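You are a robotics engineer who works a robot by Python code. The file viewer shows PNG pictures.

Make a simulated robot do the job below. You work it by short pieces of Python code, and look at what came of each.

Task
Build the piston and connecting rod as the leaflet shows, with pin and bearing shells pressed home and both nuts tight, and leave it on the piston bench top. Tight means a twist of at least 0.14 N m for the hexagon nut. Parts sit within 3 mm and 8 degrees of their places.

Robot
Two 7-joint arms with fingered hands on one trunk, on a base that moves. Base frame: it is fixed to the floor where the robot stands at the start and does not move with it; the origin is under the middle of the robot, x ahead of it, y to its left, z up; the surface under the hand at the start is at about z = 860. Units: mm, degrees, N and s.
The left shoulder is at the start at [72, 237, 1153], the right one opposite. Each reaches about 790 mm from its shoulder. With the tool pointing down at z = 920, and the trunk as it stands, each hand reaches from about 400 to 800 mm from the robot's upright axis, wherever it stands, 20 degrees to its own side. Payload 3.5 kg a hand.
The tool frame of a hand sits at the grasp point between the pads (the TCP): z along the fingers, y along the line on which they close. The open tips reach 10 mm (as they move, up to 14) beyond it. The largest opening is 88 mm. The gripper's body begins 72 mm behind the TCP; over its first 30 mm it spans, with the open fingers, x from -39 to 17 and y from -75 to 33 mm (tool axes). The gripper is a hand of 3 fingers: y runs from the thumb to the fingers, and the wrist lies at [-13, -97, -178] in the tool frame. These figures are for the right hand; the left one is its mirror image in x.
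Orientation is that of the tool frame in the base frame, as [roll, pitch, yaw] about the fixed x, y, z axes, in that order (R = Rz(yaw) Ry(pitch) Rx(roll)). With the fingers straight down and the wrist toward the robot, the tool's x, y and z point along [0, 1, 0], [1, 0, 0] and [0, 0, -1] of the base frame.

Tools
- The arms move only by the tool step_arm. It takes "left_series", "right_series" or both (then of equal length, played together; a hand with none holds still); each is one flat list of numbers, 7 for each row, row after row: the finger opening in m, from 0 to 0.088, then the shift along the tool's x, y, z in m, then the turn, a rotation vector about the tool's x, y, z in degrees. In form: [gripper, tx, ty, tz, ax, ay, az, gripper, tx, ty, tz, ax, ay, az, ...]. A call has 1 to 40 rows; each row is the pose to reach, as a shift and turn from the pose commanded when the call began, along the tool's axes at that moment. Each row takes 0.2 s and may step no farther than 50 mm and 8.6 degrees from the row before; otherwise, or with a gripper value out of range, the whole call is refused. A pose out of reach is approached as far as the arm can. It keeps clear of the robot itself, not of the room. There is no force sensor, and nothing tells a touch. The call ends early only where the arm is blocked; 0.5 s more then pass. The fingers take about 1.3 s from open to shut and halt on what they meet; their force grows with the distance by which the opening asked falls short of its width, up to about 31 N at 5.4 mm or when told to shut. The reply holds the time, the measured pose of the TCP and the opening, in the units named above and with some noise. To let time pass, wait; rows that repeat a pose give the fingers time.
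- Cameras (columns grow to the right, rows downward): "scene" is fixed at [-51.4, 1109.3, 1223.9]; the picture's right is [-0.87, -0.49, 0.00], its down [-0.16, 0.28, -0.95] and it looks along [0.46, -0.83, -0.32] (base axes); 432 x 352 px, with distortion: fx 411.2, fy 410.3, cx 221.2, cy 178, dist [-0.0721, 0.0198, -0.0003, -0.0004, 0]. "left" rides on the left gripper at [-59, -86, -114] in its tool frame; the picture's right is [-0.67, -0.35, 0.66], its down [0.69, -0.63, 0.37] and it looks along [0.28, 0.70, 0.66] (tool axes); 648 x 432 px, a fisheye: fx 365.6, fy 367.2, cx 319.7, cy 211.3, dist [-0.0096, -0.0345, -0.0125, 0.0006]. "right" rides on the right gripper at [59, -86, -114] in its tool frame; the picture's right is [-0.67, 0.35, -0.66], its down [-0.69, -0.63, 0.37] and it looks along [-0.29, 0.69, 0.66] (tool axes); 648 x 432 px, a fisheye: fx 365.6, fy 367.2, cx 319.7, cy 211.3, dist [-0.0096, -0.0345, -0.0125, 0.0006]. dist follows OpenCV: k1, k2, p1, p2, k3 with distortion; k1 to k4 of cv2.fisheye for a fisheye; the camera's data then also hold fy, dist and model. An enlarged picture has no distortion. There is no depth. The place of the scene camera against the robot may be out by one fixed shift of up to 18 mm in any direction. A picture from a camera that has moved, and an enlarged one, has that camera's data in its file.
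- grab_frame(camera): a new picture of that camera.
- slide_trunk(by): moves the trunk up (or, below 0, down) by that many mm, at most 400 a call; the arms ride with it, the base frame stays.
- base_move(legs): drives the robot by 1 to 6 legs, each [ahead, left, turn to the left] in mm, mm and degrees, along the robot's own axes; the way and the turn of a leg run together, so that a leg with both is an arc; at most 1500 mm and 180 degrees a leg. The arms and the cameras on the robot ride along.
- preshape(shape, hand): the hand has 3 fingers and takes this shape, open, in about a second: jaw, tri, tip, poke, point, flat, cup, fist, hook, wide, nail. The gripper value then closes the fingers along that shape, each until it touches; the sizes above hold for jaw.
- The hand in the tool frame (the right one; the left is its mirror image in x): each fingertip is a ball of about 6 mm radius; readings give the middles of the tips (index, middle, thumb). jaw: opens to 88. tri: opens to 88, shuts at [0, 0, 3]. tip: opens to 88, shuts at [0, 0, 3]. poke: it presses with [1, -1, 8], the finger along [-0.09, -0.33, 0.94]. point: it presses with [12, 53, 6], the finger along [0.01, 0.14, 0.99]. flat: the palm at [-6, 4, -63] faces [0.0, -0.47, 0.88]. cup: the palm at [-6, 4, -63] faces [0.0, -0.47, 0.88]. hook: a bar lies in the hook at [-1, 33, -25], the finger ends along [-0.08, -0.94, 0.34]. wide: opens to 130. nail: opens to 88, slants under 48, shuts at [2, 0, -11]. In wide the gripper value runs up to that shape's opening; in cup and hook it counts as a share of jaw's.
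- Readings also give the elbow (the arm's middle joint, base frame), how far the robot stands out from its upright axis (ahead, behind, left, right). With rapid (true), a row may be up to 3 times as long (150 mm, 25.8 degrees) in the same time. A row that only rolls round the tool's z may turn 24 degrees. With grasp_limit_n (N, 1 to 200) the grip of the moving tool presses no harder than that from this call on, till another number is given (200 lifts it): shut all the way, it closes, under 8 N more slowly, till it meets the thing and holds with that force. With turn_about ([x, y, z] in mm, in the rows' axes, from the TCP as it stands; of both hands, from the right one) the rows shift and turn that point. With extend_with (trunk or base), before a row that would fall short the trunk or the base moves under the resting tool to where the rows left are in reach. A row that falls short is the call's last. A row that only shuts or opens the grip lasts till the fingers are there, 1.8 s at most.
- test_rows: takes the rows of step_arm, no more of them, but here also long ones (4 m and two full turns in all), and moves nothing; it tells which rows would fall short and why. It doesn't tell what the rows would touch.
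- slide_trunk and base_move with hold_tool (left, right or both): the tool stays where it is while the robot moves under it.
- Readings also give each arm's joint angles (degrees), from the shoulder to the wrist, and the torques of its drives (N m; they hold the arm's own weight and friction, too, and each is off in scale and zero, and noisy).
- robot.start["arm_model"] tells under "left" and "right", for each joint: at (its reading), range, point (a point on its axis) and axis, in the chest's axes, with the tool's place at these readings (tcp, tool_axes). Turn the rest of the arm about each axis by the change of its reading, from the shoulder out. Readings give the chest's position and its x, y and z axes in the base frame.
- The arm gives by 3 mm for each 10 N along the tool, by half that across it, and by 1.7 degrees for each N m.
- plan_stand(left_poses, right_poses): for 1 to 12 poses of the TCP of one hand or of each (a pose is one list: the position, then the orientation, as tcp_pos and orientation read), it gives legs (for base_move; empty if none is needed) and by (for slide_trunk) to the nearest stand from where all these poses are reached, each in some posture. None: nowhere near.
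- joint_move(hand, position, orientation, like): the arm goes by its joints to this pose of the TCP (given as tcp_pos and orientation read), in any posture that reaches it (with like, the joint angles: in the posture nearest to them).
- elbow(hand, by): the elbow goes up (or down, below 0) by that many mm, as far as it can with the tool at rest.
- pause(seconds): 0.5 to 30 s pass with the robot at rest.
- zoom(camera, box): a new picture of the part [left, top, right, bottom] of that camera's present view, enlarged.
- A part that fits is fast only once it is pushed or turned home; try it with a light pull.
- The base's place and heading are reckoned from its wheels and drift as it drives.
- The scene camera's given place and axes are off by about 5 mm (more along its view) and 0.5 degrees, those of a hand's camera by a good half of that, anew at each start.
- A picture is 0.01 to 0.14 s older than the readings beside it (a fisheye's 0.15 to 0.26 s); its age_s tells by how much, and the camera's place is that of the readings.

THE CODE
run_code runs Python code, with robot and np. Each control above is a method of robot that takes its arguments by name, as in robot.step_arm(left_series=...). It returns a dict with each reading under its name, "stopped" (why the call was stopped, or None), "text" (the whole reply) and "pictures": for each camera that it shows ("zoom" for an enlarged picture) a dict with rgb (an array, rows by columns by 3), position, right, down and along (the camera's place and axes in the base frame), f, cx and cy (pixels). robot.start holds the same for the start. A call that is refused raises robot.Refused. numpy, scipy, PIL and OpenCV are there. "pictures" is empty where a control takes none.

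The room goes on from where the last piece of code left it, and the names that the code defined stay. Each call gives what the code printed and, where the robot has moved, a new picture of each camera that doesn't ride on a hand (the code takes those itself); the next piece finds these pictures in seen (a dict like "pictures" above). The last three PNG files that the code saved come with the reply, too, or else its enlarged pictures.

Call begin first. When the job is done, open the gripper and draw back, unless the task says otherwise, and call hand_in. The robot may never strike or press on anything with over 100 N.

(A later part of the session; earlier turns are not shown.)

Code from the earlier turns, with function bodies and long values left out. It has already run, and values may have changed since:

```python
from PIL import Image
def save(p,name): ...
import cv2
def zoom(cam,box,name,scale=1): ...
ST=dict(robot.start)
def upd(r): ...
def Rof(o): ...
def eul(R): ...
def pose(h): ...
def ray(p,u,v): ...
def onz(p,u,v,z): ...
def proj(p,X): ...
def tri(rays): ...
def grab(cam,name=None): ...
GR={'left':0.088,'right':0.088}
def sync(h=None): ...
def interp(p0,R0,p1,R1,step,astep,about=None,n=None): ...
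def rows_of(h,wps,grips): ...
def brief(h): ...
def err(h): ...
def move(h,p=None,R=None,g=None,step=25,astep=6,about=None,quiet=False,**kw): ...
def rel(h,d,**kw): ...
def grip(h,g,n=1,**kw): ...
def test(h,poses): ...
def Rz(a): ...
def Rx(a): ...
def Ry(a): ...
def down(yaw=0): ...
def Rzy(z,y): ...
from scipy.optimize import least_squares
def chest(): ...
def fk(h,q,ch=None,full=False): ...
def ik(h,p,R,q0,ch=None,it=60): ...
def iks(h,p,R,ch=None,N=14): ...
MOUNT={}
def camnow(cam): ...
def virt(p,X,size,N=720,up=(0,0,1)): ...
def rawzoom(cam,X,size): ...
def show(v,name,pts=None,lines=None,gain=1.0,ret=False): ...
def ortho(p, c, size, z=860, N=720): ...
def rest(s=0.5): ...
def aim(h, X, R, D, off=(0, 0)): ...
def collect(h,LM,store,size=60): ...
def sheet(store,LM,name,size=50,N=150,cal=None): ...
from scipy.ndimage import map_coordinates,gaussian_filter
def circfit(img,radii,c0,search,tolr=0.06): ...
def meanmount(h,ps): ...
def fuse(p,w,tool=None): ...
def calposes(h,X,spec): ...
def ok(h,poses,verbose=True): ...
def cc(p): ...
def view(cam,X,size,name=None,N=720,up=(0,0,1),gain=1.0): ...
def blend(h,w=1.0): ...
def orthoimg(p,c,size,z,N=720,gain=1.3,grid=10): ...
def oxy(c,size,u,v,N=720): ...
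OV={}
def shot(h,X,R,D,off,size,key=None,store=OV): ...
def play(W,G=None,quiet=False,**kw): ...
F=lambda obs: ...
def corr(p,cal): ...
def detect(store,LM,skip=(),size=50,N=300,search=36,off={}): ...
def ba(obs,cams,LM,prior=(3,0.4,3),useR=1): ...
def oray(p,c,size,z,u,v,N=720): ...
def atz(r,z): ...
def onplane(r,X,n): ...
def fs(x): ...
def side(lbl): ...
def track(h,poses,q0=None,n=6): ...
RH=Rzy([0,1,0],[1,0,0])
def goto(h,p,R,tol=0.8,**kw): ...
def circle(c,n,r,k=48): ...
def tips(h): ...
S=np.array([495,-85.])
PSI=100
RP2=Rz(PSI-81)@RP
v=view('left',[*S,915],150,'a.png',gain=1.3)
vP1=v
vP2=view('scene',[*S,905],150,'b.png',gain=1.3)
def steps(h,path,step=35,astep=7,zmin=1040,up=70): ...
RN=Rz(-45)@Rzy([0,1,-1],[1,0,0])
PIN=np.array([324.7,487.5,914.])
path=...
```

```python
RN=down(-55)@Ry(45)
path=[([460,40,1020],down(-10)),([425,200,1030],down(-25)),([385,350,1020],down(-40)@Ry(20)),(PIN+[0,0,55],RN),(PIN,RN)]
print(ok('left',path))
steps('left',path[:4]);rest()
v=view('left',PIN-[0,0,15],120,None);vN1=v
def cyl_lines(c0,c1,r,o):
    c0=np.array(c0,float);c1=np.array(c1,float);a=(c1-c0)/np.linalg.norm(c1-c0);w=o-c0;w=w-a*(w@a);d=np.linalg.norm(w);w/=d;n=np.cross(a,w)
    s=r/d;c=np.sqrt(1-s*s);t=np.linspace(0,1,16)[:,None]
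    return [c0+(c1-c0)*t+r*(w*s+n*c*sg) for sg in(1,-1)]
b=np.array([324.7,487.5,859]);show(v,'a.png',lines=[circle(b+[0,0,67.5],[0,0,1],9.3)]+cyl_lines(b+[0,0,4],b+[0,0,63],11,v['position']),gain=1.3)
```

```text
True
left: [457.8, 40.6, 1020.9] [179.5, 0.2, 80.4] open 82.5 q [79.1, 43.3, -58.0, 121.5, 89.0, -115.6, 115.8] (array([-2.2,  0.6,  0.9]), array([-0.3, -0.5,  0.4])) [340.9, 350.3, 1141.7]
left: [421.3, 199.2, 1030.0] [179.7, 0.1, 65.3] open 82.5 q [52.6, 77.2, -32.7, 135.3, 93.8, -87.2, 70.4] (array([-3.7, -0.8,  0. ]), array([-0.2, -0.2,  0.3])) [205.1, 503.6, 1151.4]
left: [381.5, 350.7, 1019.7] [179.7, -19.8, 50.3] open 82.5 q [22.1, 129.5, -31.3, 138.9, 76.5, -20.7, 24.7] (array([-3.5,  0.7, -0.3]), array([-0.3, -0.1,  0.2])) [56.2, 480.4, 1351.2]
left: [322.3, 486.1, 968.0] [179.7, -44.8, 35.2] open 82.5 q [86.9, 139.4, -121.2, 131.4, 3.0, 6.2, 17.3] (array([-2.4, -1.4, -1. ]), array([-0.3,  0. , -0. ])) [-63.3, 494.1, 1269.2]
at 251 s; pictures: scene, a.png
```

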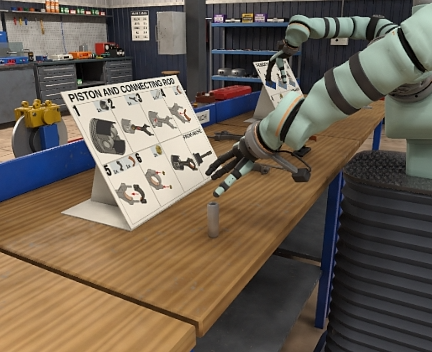

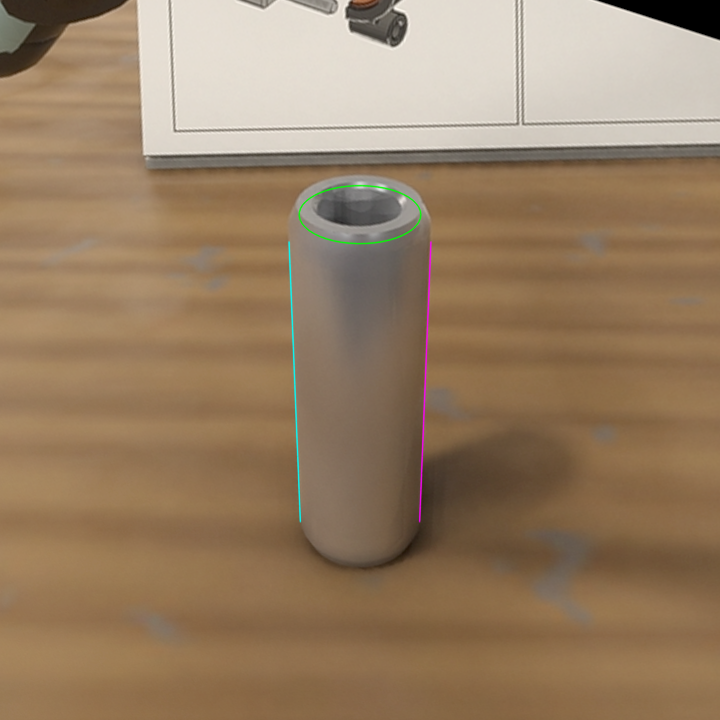

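```python
blend('left',0.8)
T=np.array([324.6,487.6,915.])-RN@[1.5,0,3.5]
move('left',T+[0,0,35],RN,g=48,step=15,quiet=True)
goto('left',T,RN,step=12)
grip('left',28,quiet=True);rest();print(tips('left'),err('left'))
v=view('scene',PIN-[0,0,15],120,None,N=600);a=show(v,None,pts=tips('left'),gain=1.3,ret=True)
grip('left',0,grasp_limit_n=8);rest();grip('left',0,n=3,grasp_limit_n=200);rest();print(ST['left_opening'],ST['left_fingertips'])
v=view('left',PIN-[0,0,15],120,None,N=600);bb=show(v,None,pts=tips('left'),lines=cyl_lines(b+[0,0,4],b+[0,0,63],11,v['position']),gain=1.3,ret=True)
Image.fromarray(np.hstack([a,bb])).save('a.png')
```

```text
left: [321.8, 485.5, 918.5] [-179.7, -45.1, 34.7] open 47.6 q [105.9, 139.0, -143.4, 127.1, 1.1, 2.6, 11.2] err (array([ 0.1, -0.1,  2.1]), array([ 0.2,  0. , -0.1])) elbow [-62.6, 504.3, 1222.9]
[[332.38 468.23 910.59]
 [340.62 473.59 921.13]
 [310.93 503.62 914.94]] (array([ 0.1, -0.5, -0.1]), array([ 0.1,  0.1, -0.1]))
left: [321.8, 485.1, 916.3] [-179.8, -45.0, 34.8] open 16.8 q [105.9, 138.9, -143.5, 126.9, 1.1, 2.8, 11.2] err (array([ 0.1, -0.5, -0.1]), array([ 0.1,  0.1, -0.1]))
left: [322.9, 484.7, 917.2] [-179.8, -45.0, 34.8] open 11.4 q [106.1, 138.8, -143.6, 127.0, 1.2, 2.6, 11.3] err (array([ 1.2, -0.9,  0.8]), array([ 0.1,  0.1, -0.1]))
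11.4 [[-3.5, 11.5, 3.1], [10.5, 13.0, 4.1], [0.0, -13.7, 2.3]]
at 259 s; pictures: scene, a.png
```

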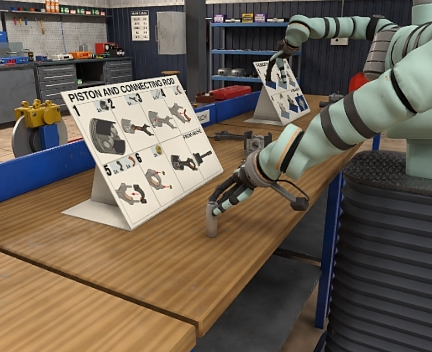

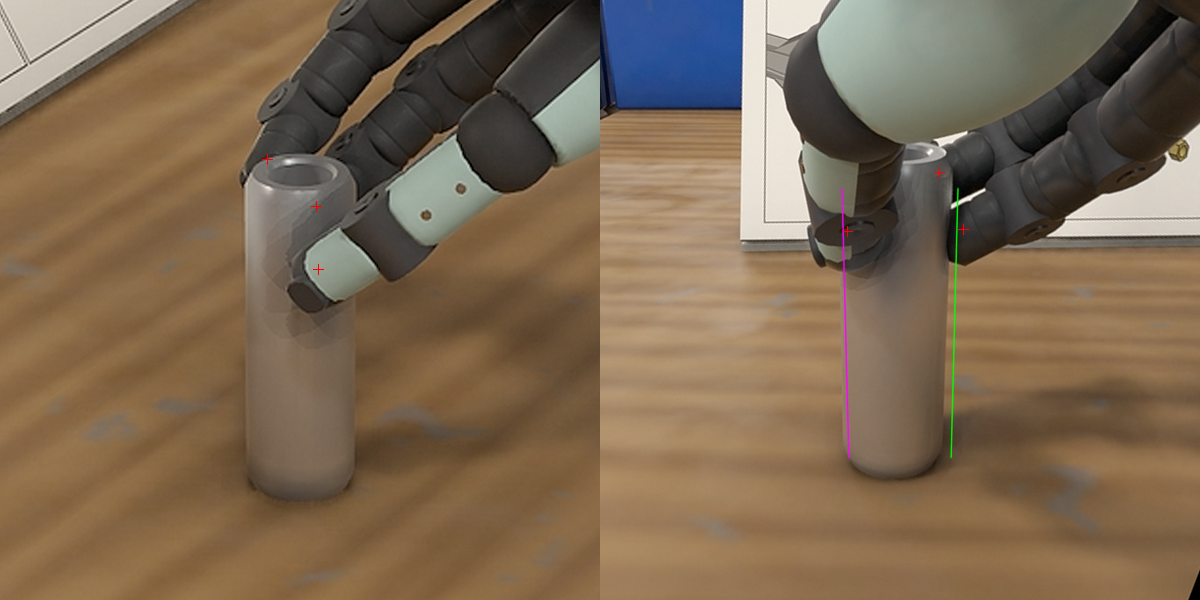

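```python
rel('left',[0,0,20],step=5);rest()
v=view('scene',PIN+[0,0,5],120,None,N=600);a=show(v,None,pts=tips('left'),gain=1.3,ret=True);vA=v
v=view('left',PIN+[0,0,5],120,None,N=600);bb=show(v,None,pts=tips('left'),gain=1.3,ret=True);vB=v
Image.fromarray(np.hstack([a,bb])).save('a.png')
RI=down(PSI-90)@Ry(-45);U=Rz(PSI-90)@[0,1,0]
print(RI@[-.707,0,.707],U)
path=[([340,450,1000],down(-50)@Ry(40)),([385,350,1020],down(-40)@Ry(20)),([425,200,1030],down(-25)),([440,100,1000],down(-5)@Ry(-30)),(np.r_[S,960]+U*115,RI),(np.r_[S,900]+U*100,RI),(np.r_[S,900]+U*45,RI)]
print(ok('left',path))
```

```text
left: [322.1, 484.3, 936.3] [-179.9, -45.1, 35.1] open 11.4 q [98.1, 138.6, -134.5, 129.3, 2.6, 3.4, 13.2] err (array([ 0.4, -1.3, -0.1]), array([ 0.1, -0. ,  0.2]))
[ 0.17 -0.98  0.  ] [-0.17  0.98  0.  ]
True
at 260 s; pictures: scene, a.png
```

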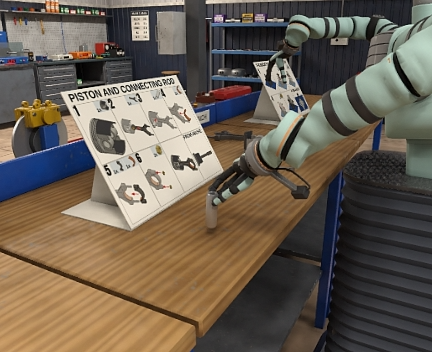

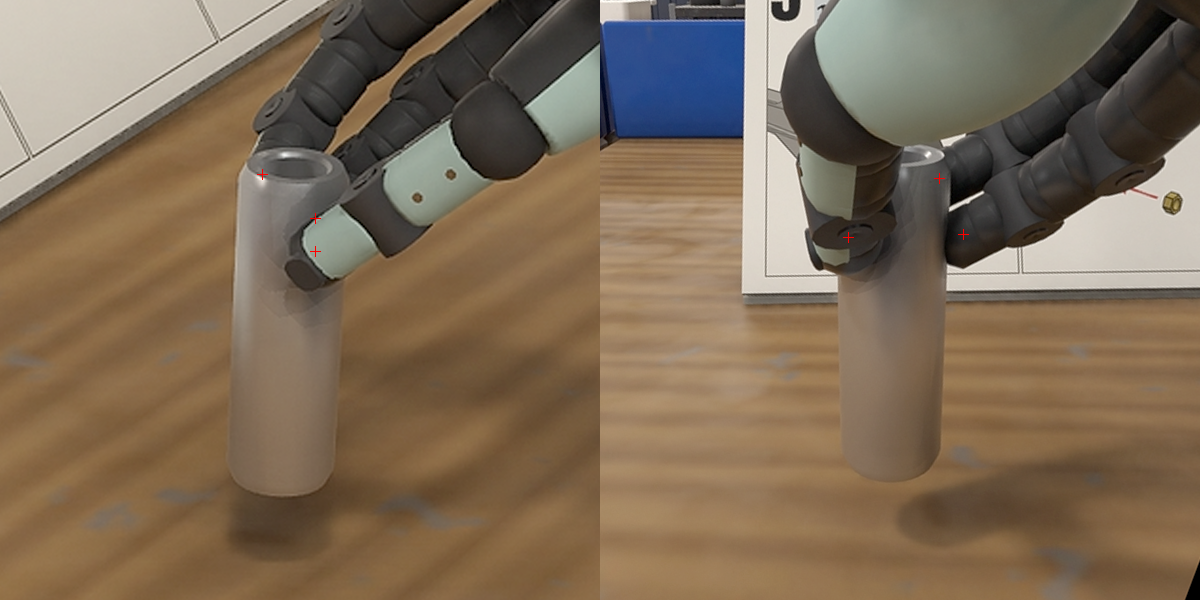

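```python
steps('left',path[:4],step=30,astep=6)
print(ok('left',path[4:]))
```

```text
left: [340.3, 449.5, 1001.6] [-179.7, -40.0, 40.1] open 11.3 q [65.9, 136.5, -93.9, 139.9, 19.6, -5.8, 26.8] (array([ 0.3, -0.5,  1.6]), array([0.2, 0.1, 0.3])) [-33.1, 486.8, 1314.7]
left: [383.9, 349.1, 1021.0] [179.9, -20.4, 50.2] open 0.2 q [19.2, 130.4, -28.4, 138.7, 74.3, -20.3, 27.5] (array([-1.1, -0.9,  1. ]), array([ 0.2, -0.3,  0.2])) [62.0, 478.5, 1353.2]
left: [427.1, 200.5, 1029.7] [-179.9, -0.1, 65.0] open 0.2 q [-33.2, 139.7, 37.9, 128.1, 87.3, -32.1, 65.6] (array([ 2.1,  0.5, -0.3]), array([0.1, 0. , 0. ])) [173.3, 433.5, 1359.6]
left: [441.0, 99.7, 998.5] [-179.9, 29.8, 85.4] open 0.2 q [-63.3, 145.7, 61.7, 124.6, 51.5, -30.2, 127.2] (array([ 1. , -0.3, -1.5]), array([0.2, 0.1, 0.4])) [236.6, 425.0, 1300.5]
left hand would fall short: row 1, 2, 3, 4, 5 (row 1: joint 1, 2 at its end (1 is at the shoulder); short by 36.0 mm and 8.0 degrees; another posture of the arm reaches the last pose; with extend_with the robot looks for a place from which the rows are in reach)
False
at 267 s; pictures: scene
```

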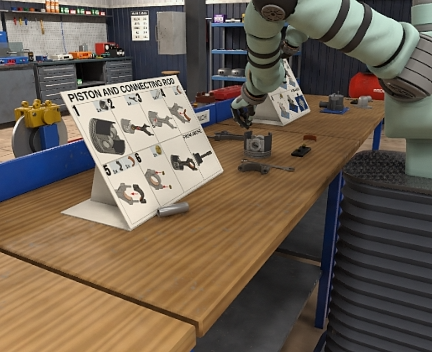

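```python
grip('left',60,quiet=True);rest(2)
ps=cc(dict(grab('scene'),cam='scene'))
X=onz(ps,173,210,870);print(X)
v=view('scene',X,160,'a.png',gain=1.3);vA=v
rest(2)
v=view('scene',X,160,'b.png',gain=1.3);vA=v
```

```text
[449.89 445.59 870.  ]
at 272 s; pictures: scene, a.png, b.png
```

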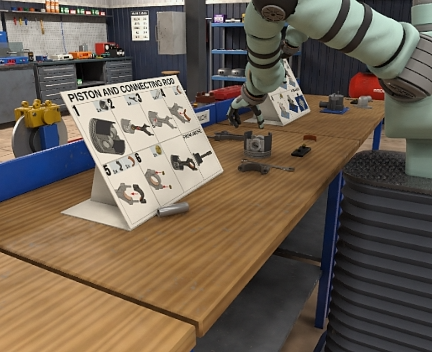

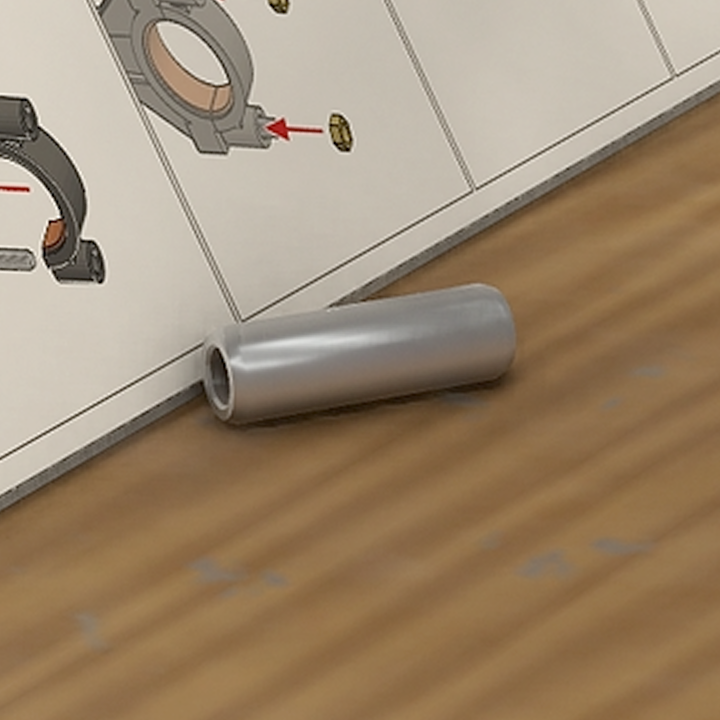

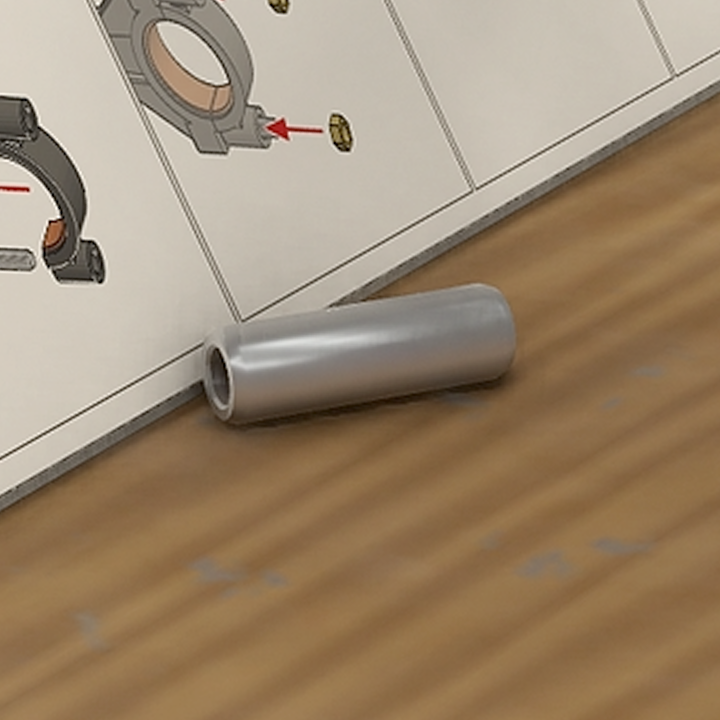

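```python
def edgefit(model,x0,views,scale,search=(10,5,3),prior=None,verbose=True):
    """model(x,v)-> list of 3D polylines; scale: prior sd of each parameter"""
    x=np.array(x0,float);scale=np.array(scale,float);xp=x.copy()
    G=[]
    for v in views:
        g=gaussian_filter(255*(np.asarray(v['rgb']).astype(np.float32)/255)**(1/1.5),(1.3,1.3,0));G.append(g)
    for sr in search:
        T=[]
        for v,g in zip(views,G):
            Ls=model(x,v);uv=[proj(v,L) for L in Ls];P=np.vstack(uv);Tn=np.vstack([np.gradient(u,axis=0) for u in uv])
            Nn=np.stack([-Tn[:,1],Tn[:,0]],1);Nn/=np.linalg.norm(Nn,axis=1)[:,None]+1e-9
            ppm=v['f']/np.linalg.norm(np.vstack(Ls).mean(0)-v['position'])
            k=np.arange(-sr-1,sr+1.01,0.5);Q=P[:,None,:]+k[None,:,None]*Nn[:,None,:]
            I=np.stack([map_coordinates(g[...,c],[Q[...,1],Q[...,0]],order=1,mode='nearest') for c in range(3)],-1)
            D=np.linalg.norm(I[:,2:]-I[:,:-2],axis=-1);kk=k[1:-1]
            j=(D*np.exp(-0.5*(kk/(sr*1.2))**2)).argmax(1);st=D[np.arange(len(P)),j]
            w=np.clip(st/6,0,1)*(j>0)*(j<len(kk)-1)*(st>1.5)
            T.append((P+kk[j][:,None]*Nn,Nn,w,ppm))
        def f(y):
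            r=[]
            for v,(Q,Nn,w,ppm) in zip(views,T):
                P=proj(v,np.vstack(model(y,v)));r.append(((P-Q)*Nn).sum(1)*w/ppm/0.25)
            return np.r_[np.concatenate(r),(y-xp)/scale]
        s=least_squares(f,x,loss='cauchy',x_scale=scale);x=s.x
    if verbose: print('fit',x,'inl',round(float((np.abs(s.fun)<1).mean()),2))
    return x
def arc(c,a,b,r,t0,t1,k=24):
    th=np.radians(np.linspace(t0,t1,k));return np.array(c)+r*(np.outer(np.cos(th),a)+np.outer(np.sin(th),b))
def dirv(az,el): return np.array([np.cos(np.radians(az))*np.cos(np.radians(el)),np.sin(np.radians(az))*np.cos(np.radians(el)),np.sin(np.radians(el))])
PL=69.
def pin_model(x,v,lo=-30,hi=30):
    c=x[:3];a=dirv(x[3],x[4]);o=v['position'];L=cyl_lines(c+a*lo,c+a*hi,11,o)
    for s in(1,-1):
        e=c+a*s*PL/2
        if (o-e)@a*s>25: L+=[circle(e,a,9.4,24),circle(e,a,7.3,24)]
    return L
sync('left')
steps('left',[([425,200,1030],down(-25)),([400,350,1020],down(-40))])
r=upd(robot.elbow(hand='left',by=-150));print(ST['left_elbow'],brief('left'))
goto('left',[440,440,935],down(-40));rest()
vB=view('left',[449,444,870],130,None)
x=edgefit(pin_model,[449,444,870,50,0],[vA,vB],[5,5,0.7,10,0.2],search=(30,15,6,3))
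Image.fromarray(np.hstack([show(v,None,lines=pin_model(x,v),gain=1.3,ret=True) for v in(vA,vB)])).save('a.png')
```

```text
left: [424.2, 202.1, 1029.7] [-179.9, 0.1, 64.7] open 59.9 q [-36.5, 138.0, 41.4, 127.9, 87.8, -34.2, 64.8] (array([-0.8,  2.1, -0.3]), array([-0. ,  0.1, -0.3])) [172.6, 438.1, 1353.7]
left: [400.7, 351.8, 1020.9] [179.9, 0.2, 50.0] open 59.9 q [-35.0, 106.4, 36.8, 118.1, 126.6, -49.2, -5.3] (array([0.7, 1.8, 0.9]), array([-0.2,  0.1,  0. ])) [70.0, 528.4, 1250.9]
[81.0, 535.3, 1118.5] left: [401.1, 350.2, 1020.0] [-180.0, 0.3, 50.0] open 60.1 q [5.9, 79.1, 14.7, 120.7, 117.7, -83.9, 14.7]
left: [441.8, 440.1, 934.0] [179.9, 0.0, 49.8] open 60.1 q [8.4, 67.9, 9.7, 98.7, 114.3, -85.7, -9.1] err (array([ 1.8,  0.1, -1. ]), array([-0.1, -0.1, -0.2])) elbow [90.4, 519.0, 1056.1]
Traceback (most recent call last):
  File "code45", line 43, in <module>
    x=edgefit(pin_model,[449,444,870,50,0],[vA,vB],[5,5,0.7,10,0.2],search=(30,15,6,3))
  File "code45", line 25, in edgefit
    s=least_squares(f,x,loss='cauchy',x_scale=scale);x=s.x
  File "code45", line 23, in f
    P=proj(v,np.vstack(model(y,v)));r.append(((P-Q)*Nn).sum(1)*w/ppm/0.25)
                                               ~^~
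ValueError: operands could not be broadcast together with shapes (32,2) (82,2)
at 280 s; pictures: scene, 439_zoom.png
```

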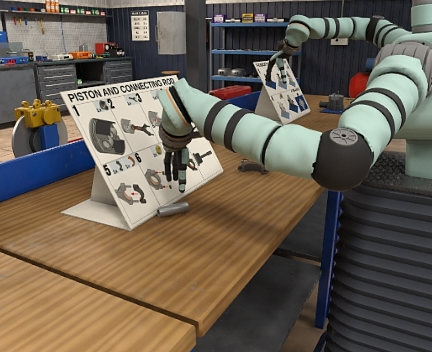

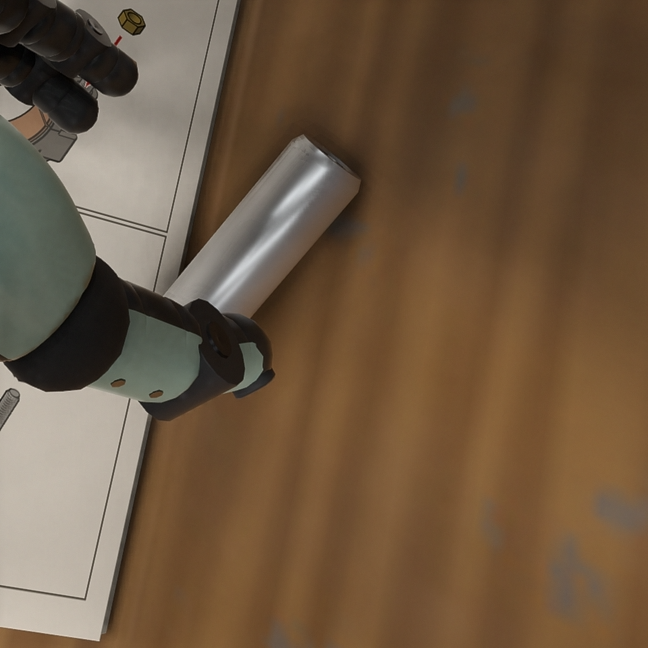

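```python
def pin_model(x,v):
    c=x[:3];a=dirv(x[3],x[4]);o=v['position'];lo,hi=v.get('span',(-30,30));L=cyl_lines(c+a*lo,c+a*hi,11,o)
    for s in v.get('ends',()):
        e=c+a*s*PL/2;L+=[circle(e,a,9.4,24),circle(e,a,7.3,24)]
    return L
vA['ends']=(1,);vB['ends']=(-1,);vB['span']=(-30,10)
x=edgefit(pin_model,[449,444,870,50,0],[vA,vB],[5,5,0.7,10,0.2],search=(30,15,6,3))
Image.fromarray(np.hstack([show(v,None,lines=pin_model(x,v),gain=1.3,ret=True) for v in(vA,vB)])).save('a.png')
```

```text
fit [447.24 447.65 873.24  59.22  -0.55] inl 0.88
at 280 s; pictures: a.png
```

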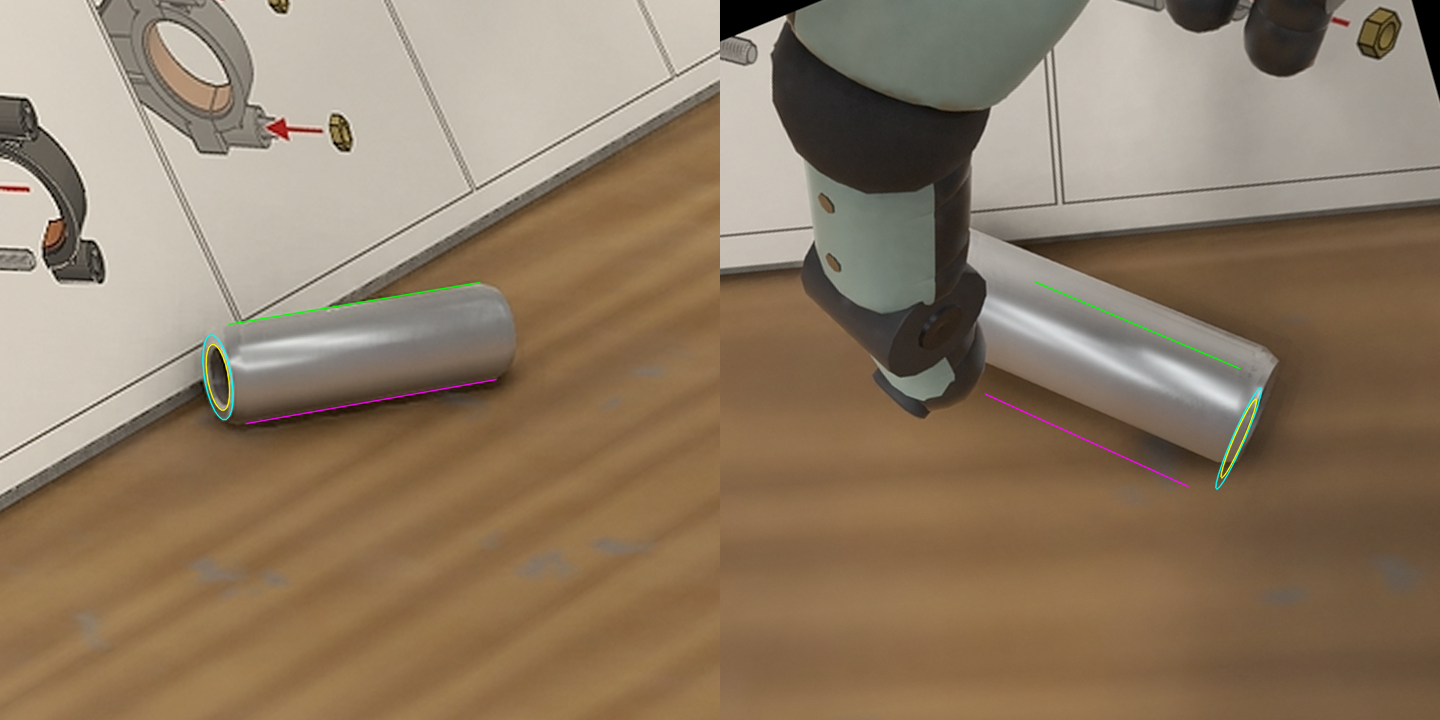

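```python
e1=onz(vB,1255-720,412,870);e2=onz(vA,218,377,870);print(e1,e2,np.linalg.norm(e1-e2))
d=e2-e1
x=edgefit(pin_model,[*(e1+e2)/2,np.degrees(np.arctan2(d[1],d[0])),0],[vA,vB],[3,3,0.5,5,0.2],search=(15,6,3))
Image.fromarray(np.hstack([show(v,None,lines=pin_model(x,v),gain=1.3,ret=True) for v in(vA,vB)])[150:560]).save('a.png')
```

```text
[436.4  413.81 870.  ] [468.95 472.07 870.  ] 66.72859149260981
fit [453.64 443.44 869.76  61.34   0.46] inl 0.79
at 280 s; pictures: a.png
```

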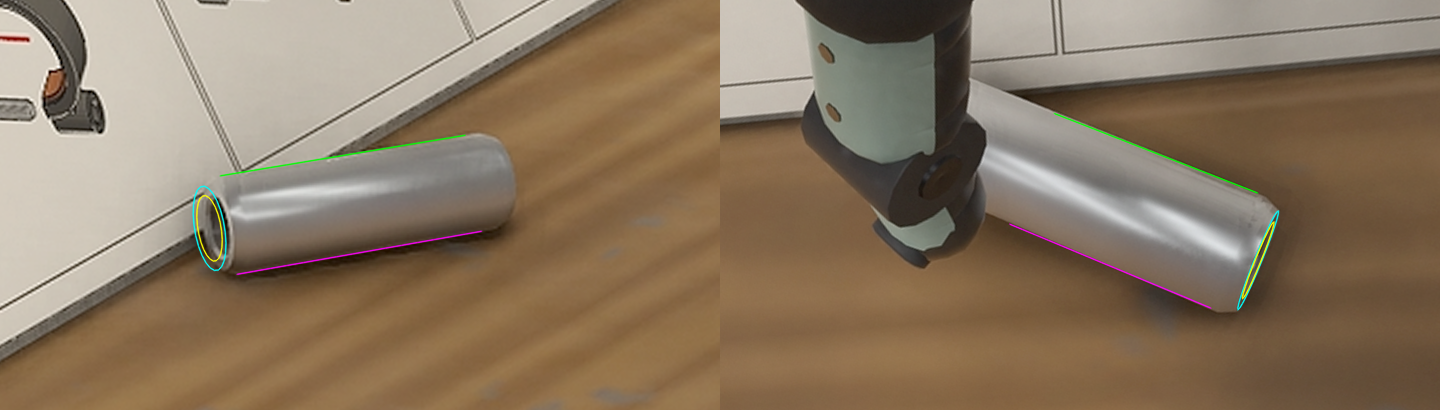

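```python
PL=68.
a=dirv(61.3,0);Xg=np.array([453.4,443,870])-a*19
RG=down(61.3-90)@Rx(-10)
T=Xg-RG@[1.5,0,2.5]
move('left',T+[-3,0,30],RG,g=34,step=15,quiet=True)
goto('left',T+[0,0,12],RG,step=10)
move('left',T,RG,step=4);rest();print(tips('left'))
v=view('scene',Xg+[0,0,10],110,None,N=600);A1=show(v,None,pts=tips('left'),gain=1.3,ret=True)
grip('left',0,grasp_limit_n=12);rest(1);print(ST['left_opening'],ST['left_fingertips'])
rel('left',[-2,0,4],step=2);
for i in range(3): rest(2);print(ST['left_opening'],ST['left_fingertips'])
v=view('left',Xg+[0,0,10],110,None,N=600);A2=show(v,None,pts=tips('left'),gain=1.3,ret=True)
Image.fromarray(np.hstack([A1,A2])).save('a.png')
```

```text
left: [441.2, 424.8, 884.7] [169.9, 0.0, 61.1] open 33.0 q [0.1, 54.2, 14.4, 104.1, 97.2, -71.6, -9.1] err (array([-2. , -0.4,  0.2]), array([-0. , -0.1, -0.2])) elbow [54.9, 489.5, 994.3]
left: [441.0, 424.7, 874.2] [170.0, 0.1, 61.1] open 33.1 q [-0.1, 53.0, 13.9, 103.2, 96.4, -70.9, -10.6] err (array([-2.2, -0.5,  1.7]), array([-0.1,  0. , -0.2]))
[[458.72 409.56 874.25]
 [465.63 420.71 875.08]
 [421.16 436.46 868.46]]
left: [441.3, 424.7, 873.7] [170.1, -0.1, 61.1] open 14.4 q [-0.1, 53.0, 13.8, 103.2, 96.4, -70.9, -10.6] err (array([-1.9, -0.5,  1.2]), array([ 0.1,  0. , -0.2]))
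13.7 [[-5.3, 10.4, 4.4], [10.7, 12.2, 3.1], [-0.3, -18.7, 3.0]]
left: [439.4, 425.6, 874.8] [169.9, 0.0, 61.0] open 13.8 q [-0.6, 53.3, 14.3, 103.7, 96.7, -70.9, -10.4] err (array([-1.8,  0.4, -1.7]), array([-0. , -0.1, -0.3]))
13.7 [[-5.3, 10.4, 4.4], [10.7, 12.2, 3.1], [-0.3, -18.7, 3.0]]
13.7 [[-5.3, 10.4, 4.4], [10.7, 12.2, 3.1], [-0.3, -18.7, 3.0]]
13.7 [[-5.3, 10.4, 4.4], [10.7, 12.2, 3.1], [-0.3, -18.7, 3.0]]
at 293 s; pictures: scene, a.png
```

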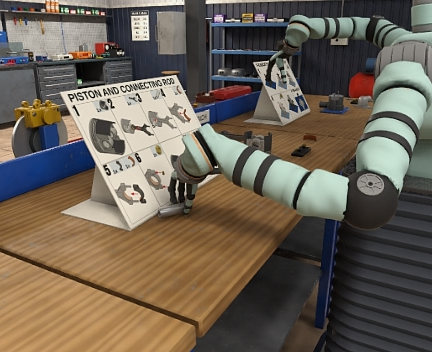

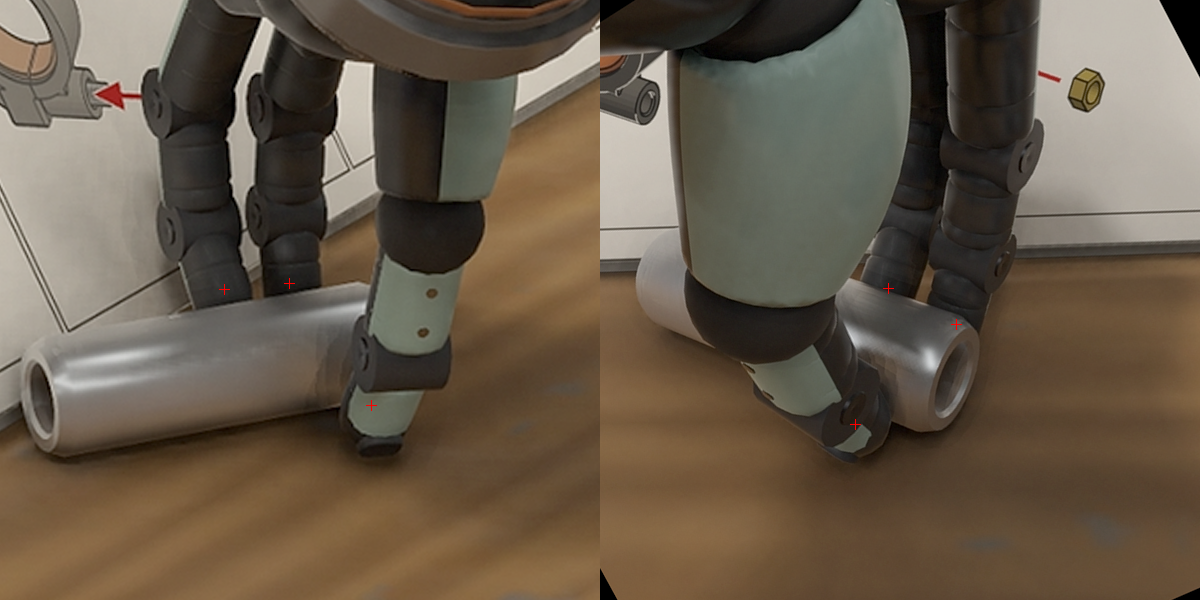

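```python
move('left',T+[-8,0,12],RG,step=4);rest();print(ST['left_opening'],ST['left_fingertips'])
RG2=down(-25)@Rx(-10)
move('left',[395,380,T[2]+12],RG2,step=10);rest();print(ST['left_opening'],ST['left_fingertips'])
v=view('scene',[400,395,885],120,None,N=600);A1=show(v,None,pts=tips('left'),gain=1.3,ret=True);vA=v
v=view('left',[400,395,885],120,None,N=600);A2=show(v,None,pts=tips('left'),gain=1.3,ret=True);vB=v
Image.fromarray(np.hstack([A1,A2])).save('a.png');print(ST['left_elbow'])
```

```text
left: [434.9, 424.4, 884.0] [169.9, -0.1, 61.0] open 13.7 q [-1.8, 54.3, 15.3, 105.4, 97.4, -71.1, -9.2] err (array([-0.3, -0.8, -0.5]), array([ 0. , -0.1, -0.3]))
13.7 [[-5.3, 10.4, 4.4], [10.7, 12.2, 3.1], [-0.3, -18.7, 3.0]]
left: [393.2, 381.1, 884.8] [170.1, -0.1, 64.9] open 13.9 q [-10.2, 50.9, 16.5, 121.0, 86.3, -69.8, 4.4] err (array([-1.8,  1.1,  0.3]), array([ 0.1,  0. , -0.1]))
13.9 [[-5.3, 10.4, 4.4], [9.5, 11.9, 3.1], [-0.3, -18.7, 3.0]]
[5.4, 477.9, 985.8]
at 296 s; pictures: scene, a.png
```

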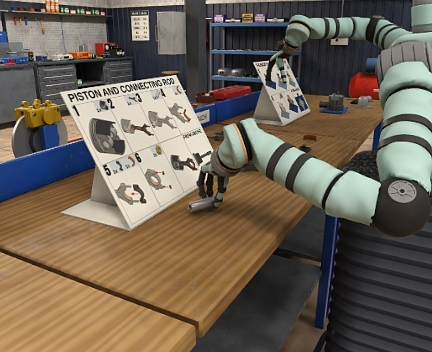

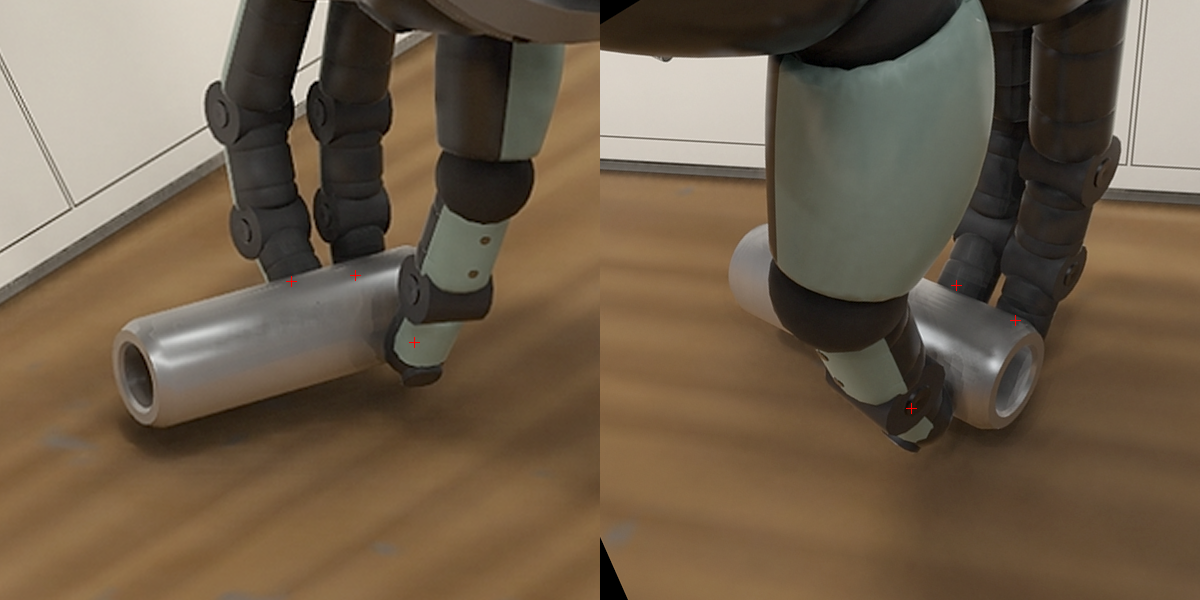

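```python
move('left',[395,380,T[2]+0.5],RG2,step=2.5);rest()
grip('left',22,quiet=True);grip('left',28,quiet=True);grip('left',40,quiet=True);rest()
move('left',[395,385,930],RG2,step=10);rest(1)
vA=view('scene',[405,398,875],120,None,N=600);vB=view('left',[405,398,875],120,None,N=600)
vA['ends']=(1,);vB['ends']=(-1,);vB['span']=(-30,5)
Image.fromarray(np.hstack([show(v,None,gain=1.3,ret=True) for v in(vA,vB)])).save('a.png')
```

```text
left: [394.1, 379.1, 873.5] [170.2, 0.0, 64.7] open 13.9 q [-10.1, 49.7, 15.5, 120.0, 85.2, -68.8, 2.7] err (array([-0.9, -0.9,  0.5]), array([ 0.1,  0.2, -0.3]))
left: [393.3, 384.1, 929.9] [170.3, 0.1, 64.7] open 40.0 q [-10.4, 57.9, 20.7, 123.5, 92.3, -71.6, 9.9] err (array([-1.7, -0.9, -0.1]), array([ 0. ,  0.3, -0.3]))
at 304 s; pictures: scene, a.png
```

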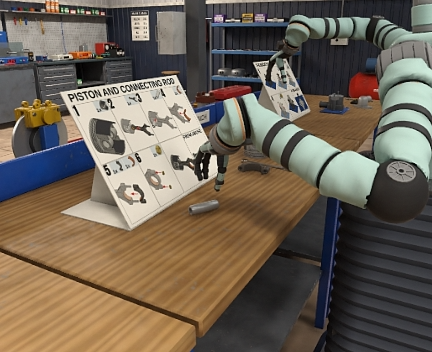

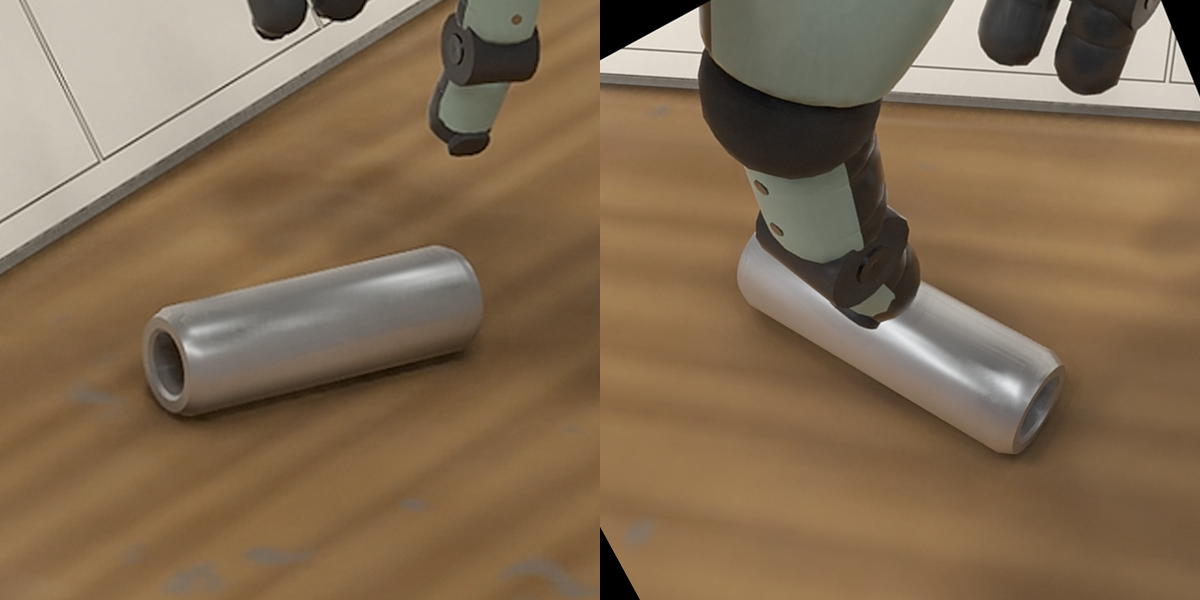

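```python
move('left',[400,380,980],RG2,step=20)
blend('right',0.8)
def piston_model(x,v):
    c=np.array([x[0],x[1],x[2]]);Y=dirv(x[3],0);X=np.cross(Y,[0,0,1]);Z=np.array([0,0,1.]);o=v['position'];L=[]
    if v.get('skirt',True):
        for s in(0,180):
            L+=[arc(c+Z*31.1,X,Y,45.2,s-47,s+47),arc(c+Z*31.1,X,Y,41.3,s-47,s+47)]
            for e in(-48.3,48.3): 
                d=X*np.cos(np.radians(s+e))+Y*np.sin(np.radians(s+e));L.append(c+Z*31.1+np.outer(np.linspace(41.6,45,6),d))
    for y in v.get('faces',()):
        L+=[arc(c+Y*y,X,Z,18,*v.get('arc',(0,360)),32),arc(c+Y*y,X,Z,12.2 if y>30 else 11.4,*v.get('arc',(0,360)),32)]
    return L
XS=np.r_[S,905]
R=down(35)@Rx(-10)
p=aim('right',XS,R,240,(-22,8));print(p,p+R@MOUNT['right']['t'])
shot('right',XS,down(0)@Rx(20),240,(-20,8),140,'P2')
vP3=virt(OV['P2'][-1],XS,140)
vP1['faces']=(12.3,);vP1['arc']=(0,180);vP2['faces']=(37,)
print(onz(vP1,287,171,930.1),onz(vP1,573,254,930.1),onz(vP1,470,462,930.1))
xp=edgefit(piston_model,[495,-86,899,100],[vP1,vP2,vP3],[3,3,1,4],search=(20,10,5,3))
Image.fromarray(np.hstack([cv2.resize(show(v,None,lines=piston_model(xp,v),gain=1.3,ret=True),(500,500),interpolation=cv2.INTER_AREA) for v in(vP1,vP2,vP3)])).save('a.png')
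```

```text
left: [398.6, 380.5, 979.5] [170.2, 0.0, 64.8] open 40.0 q [-8.4, 64.7, 24.6, 125.3, 98.3, -74.7, 16.9] err (array([-1.4,  0.5, -0.5]), array([ 0.1,  0.2, -0.2]))
[ 486.3  -133.03 1001.49] [ 367.53 -144.51 1099.45]
right: [509.2, -112.1, 1004.4] [-160.3, 0.0, 89.9] open 87.7 q [94.6, 53.3, -78.2, 99.4, -126.7, 93.7, -140.2] err (array([ 1.2,  0.9, -0.2]), array([-0. , -0.3, -0.1]))
[521.75 -44.41 930.1 ] [ 534.35 -111.26  930.1 ] [ 475.25 -122.79  930.1 ]
fit [496.45 -84.19 900.39 101.24] inl 0.66
at 308 s; pictures: scene, a.png
```

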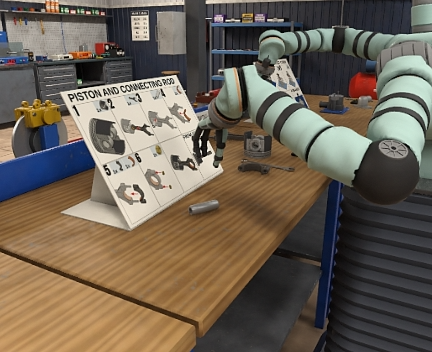

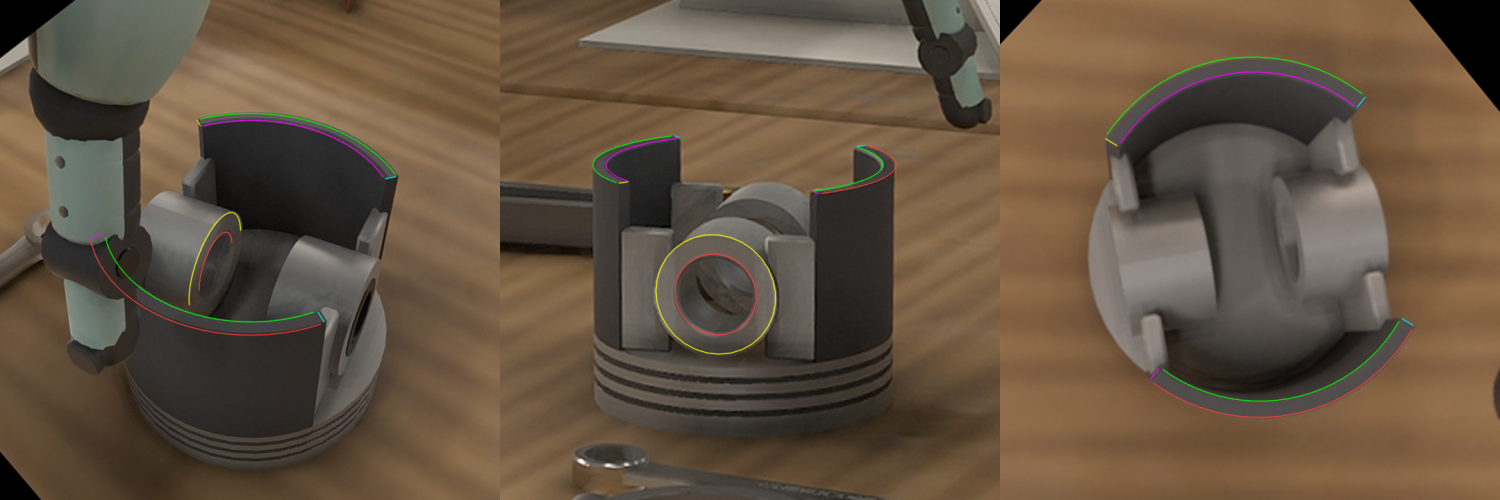

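```python
ra=dirv(6.7,0);RODE=np.array([572.1,-237.9,870.7])
RRP=down(6.7-90);TRP=RODE+ra*86+[0,0,2.5]
RHold=Rz(xp[3]-90)@RH;THold=xp[:3]+[0,0,86]-RHold@[0,0,2.5]
print(ok('right',[(TRP+[0,0,80],RRP),(TRP,RRP)]))
path=[(TRP+[0,0,80],RRP),(TRP,RRP),(TRP+[0,0,60],RRP),([590,-200,980],down(-30)),([540,-170,1030],down(0)@Ry(45)),(THold+[0,0,65],RHold),(THold,RHold)]
print(down(11.2)@Ry(90),RHold)
print(ok('right',path));track('right',path)
```

```text
True
[[-0.    0.98 -0.19]
 [ 0.    0.19  0.98]
 [ 1.    0.   -0.  ]] [[ 0.    0.98 -0.19]
 [ 0.    0.19  0.98]
 [ 1.    0.    0.  ]]
True
   right [ 658. -228.  953.] [ 101.   23. -115.   34. -119.  104. -100.] 0.001 elbow [ 368. -223. 1196.] wrist [ 634. -133. 1131.]
   right [ 658. -228.  873.] [  89.   11. -111.   11. -121.   98. -104.] 0.005 elbow [ 356. -182. 1115.] wrist [ 632. -133. 1051.]
   right [ 658. -228.  933.] [  98.   21. -114.   31. -120.  103.  -99.] 0.0 elbow [ 368. -220. 1180.] wrist [ 634. -133. 1111.]
   right [ 590. -200.  980.] [ 111.   52. -113.   95. -131.   75.  -97.] 0.0 elbow [ 326. -352. 1286.] wrist [ 500. -163. 1158.]
   right [ 540. -170. 1030.] [  84.   81.  -84.  110.  -99.   22. -117.] 0.0 elbow [ 232. -484. 1223.] wrist [ 443. -305. 1147.]
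   right [ 497.  -87. 1051.] [  29.   39.  -16.  104.  -84.   44. -156.] 0.0 elbow [ 192. -407.  957.] wrist [ 437. -280. 1039.]
   right [497. -87. 986.] [  24.   29.  -12.   97.  -87.   52. -170.] 0.02 elbow [ 169. -371.  920.] wrist [ 437. -280.  974.]
at 308 s; pictures: scene
```

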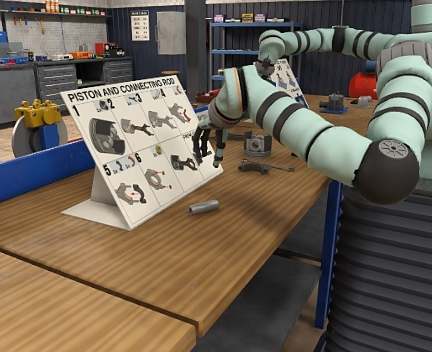

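```python
steps('right',[([590,-200,1000],down(-30)),([550,-180,1030],down(0)@Ry(30)),([520,-150,1050],down(5)@Ry(55)),([505,-130,1051],down(10)@Ry(75)),(THold+[8,-40,65],RHold)],zmin=0,astep=6)
rest();v=view('right',xp[:3]-dirv(xp[3],0)*37,70,'a.png',N=500,gain=1.6)
```

```text
right: [590.4, -200.6, 1000.1] [-179.8, -0.2, 60.0] open 87.7 q [94.7, 56.5, -84.9, 95.8, -148.5, 96.2, -114.4] (array([ 0.4, -0.6,  0.1]), array([0.3, 0.1, 0. ])) [322.1, -388.1, 1228.5]
right: [551.5, -180.5, 1029.0] [179.7, -29.9, 90.1] open 87.7 q [73.0, 75.2, -62.7, 108.8, -118.9, 50.8, -125.6] (array([ 1.5, -0.5, -1. ]), array([-0.1, -0.3, -0. ])) [247.8, -476.5, 1189.3]
right: [520.4, -151.0, 1049.8] [179.6, -54.9, 95.1] open 87.7 q [57.2, 76.6, -50.8, 111.0, -90.4, 29.8, -133.6] (array([ 0.4, -1. , -0.2]), array([-0.1, -0.2, -0.2])) [214.4, -497.8, 1154.9]
right: [506.4, -129.7, 1050.7] [179.9, -74.9, 100.0] open 87.7 q [40.1, 64.6, -34.2, 106.3, -64.6, 31.0, -160.3] (array([ 1.4,  0.3, -0.3]), array([-0.1, -0. , -0.1])) [206.1, -486.8, 1071.8]
right: [505.6, -126.4, 1050.2] [74.5, -89.9, -153.5] open 87.7 q [30.4, 50.1, -21.3, 101.4, -62.1, 39.4, -168.9] (array([ 0.7,  0.2, -1.2]), array([ 0. , -0.1, -0.2])) [190.2, -446.6, 998.2]
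at 316 s; pictures: scene, a.png
```

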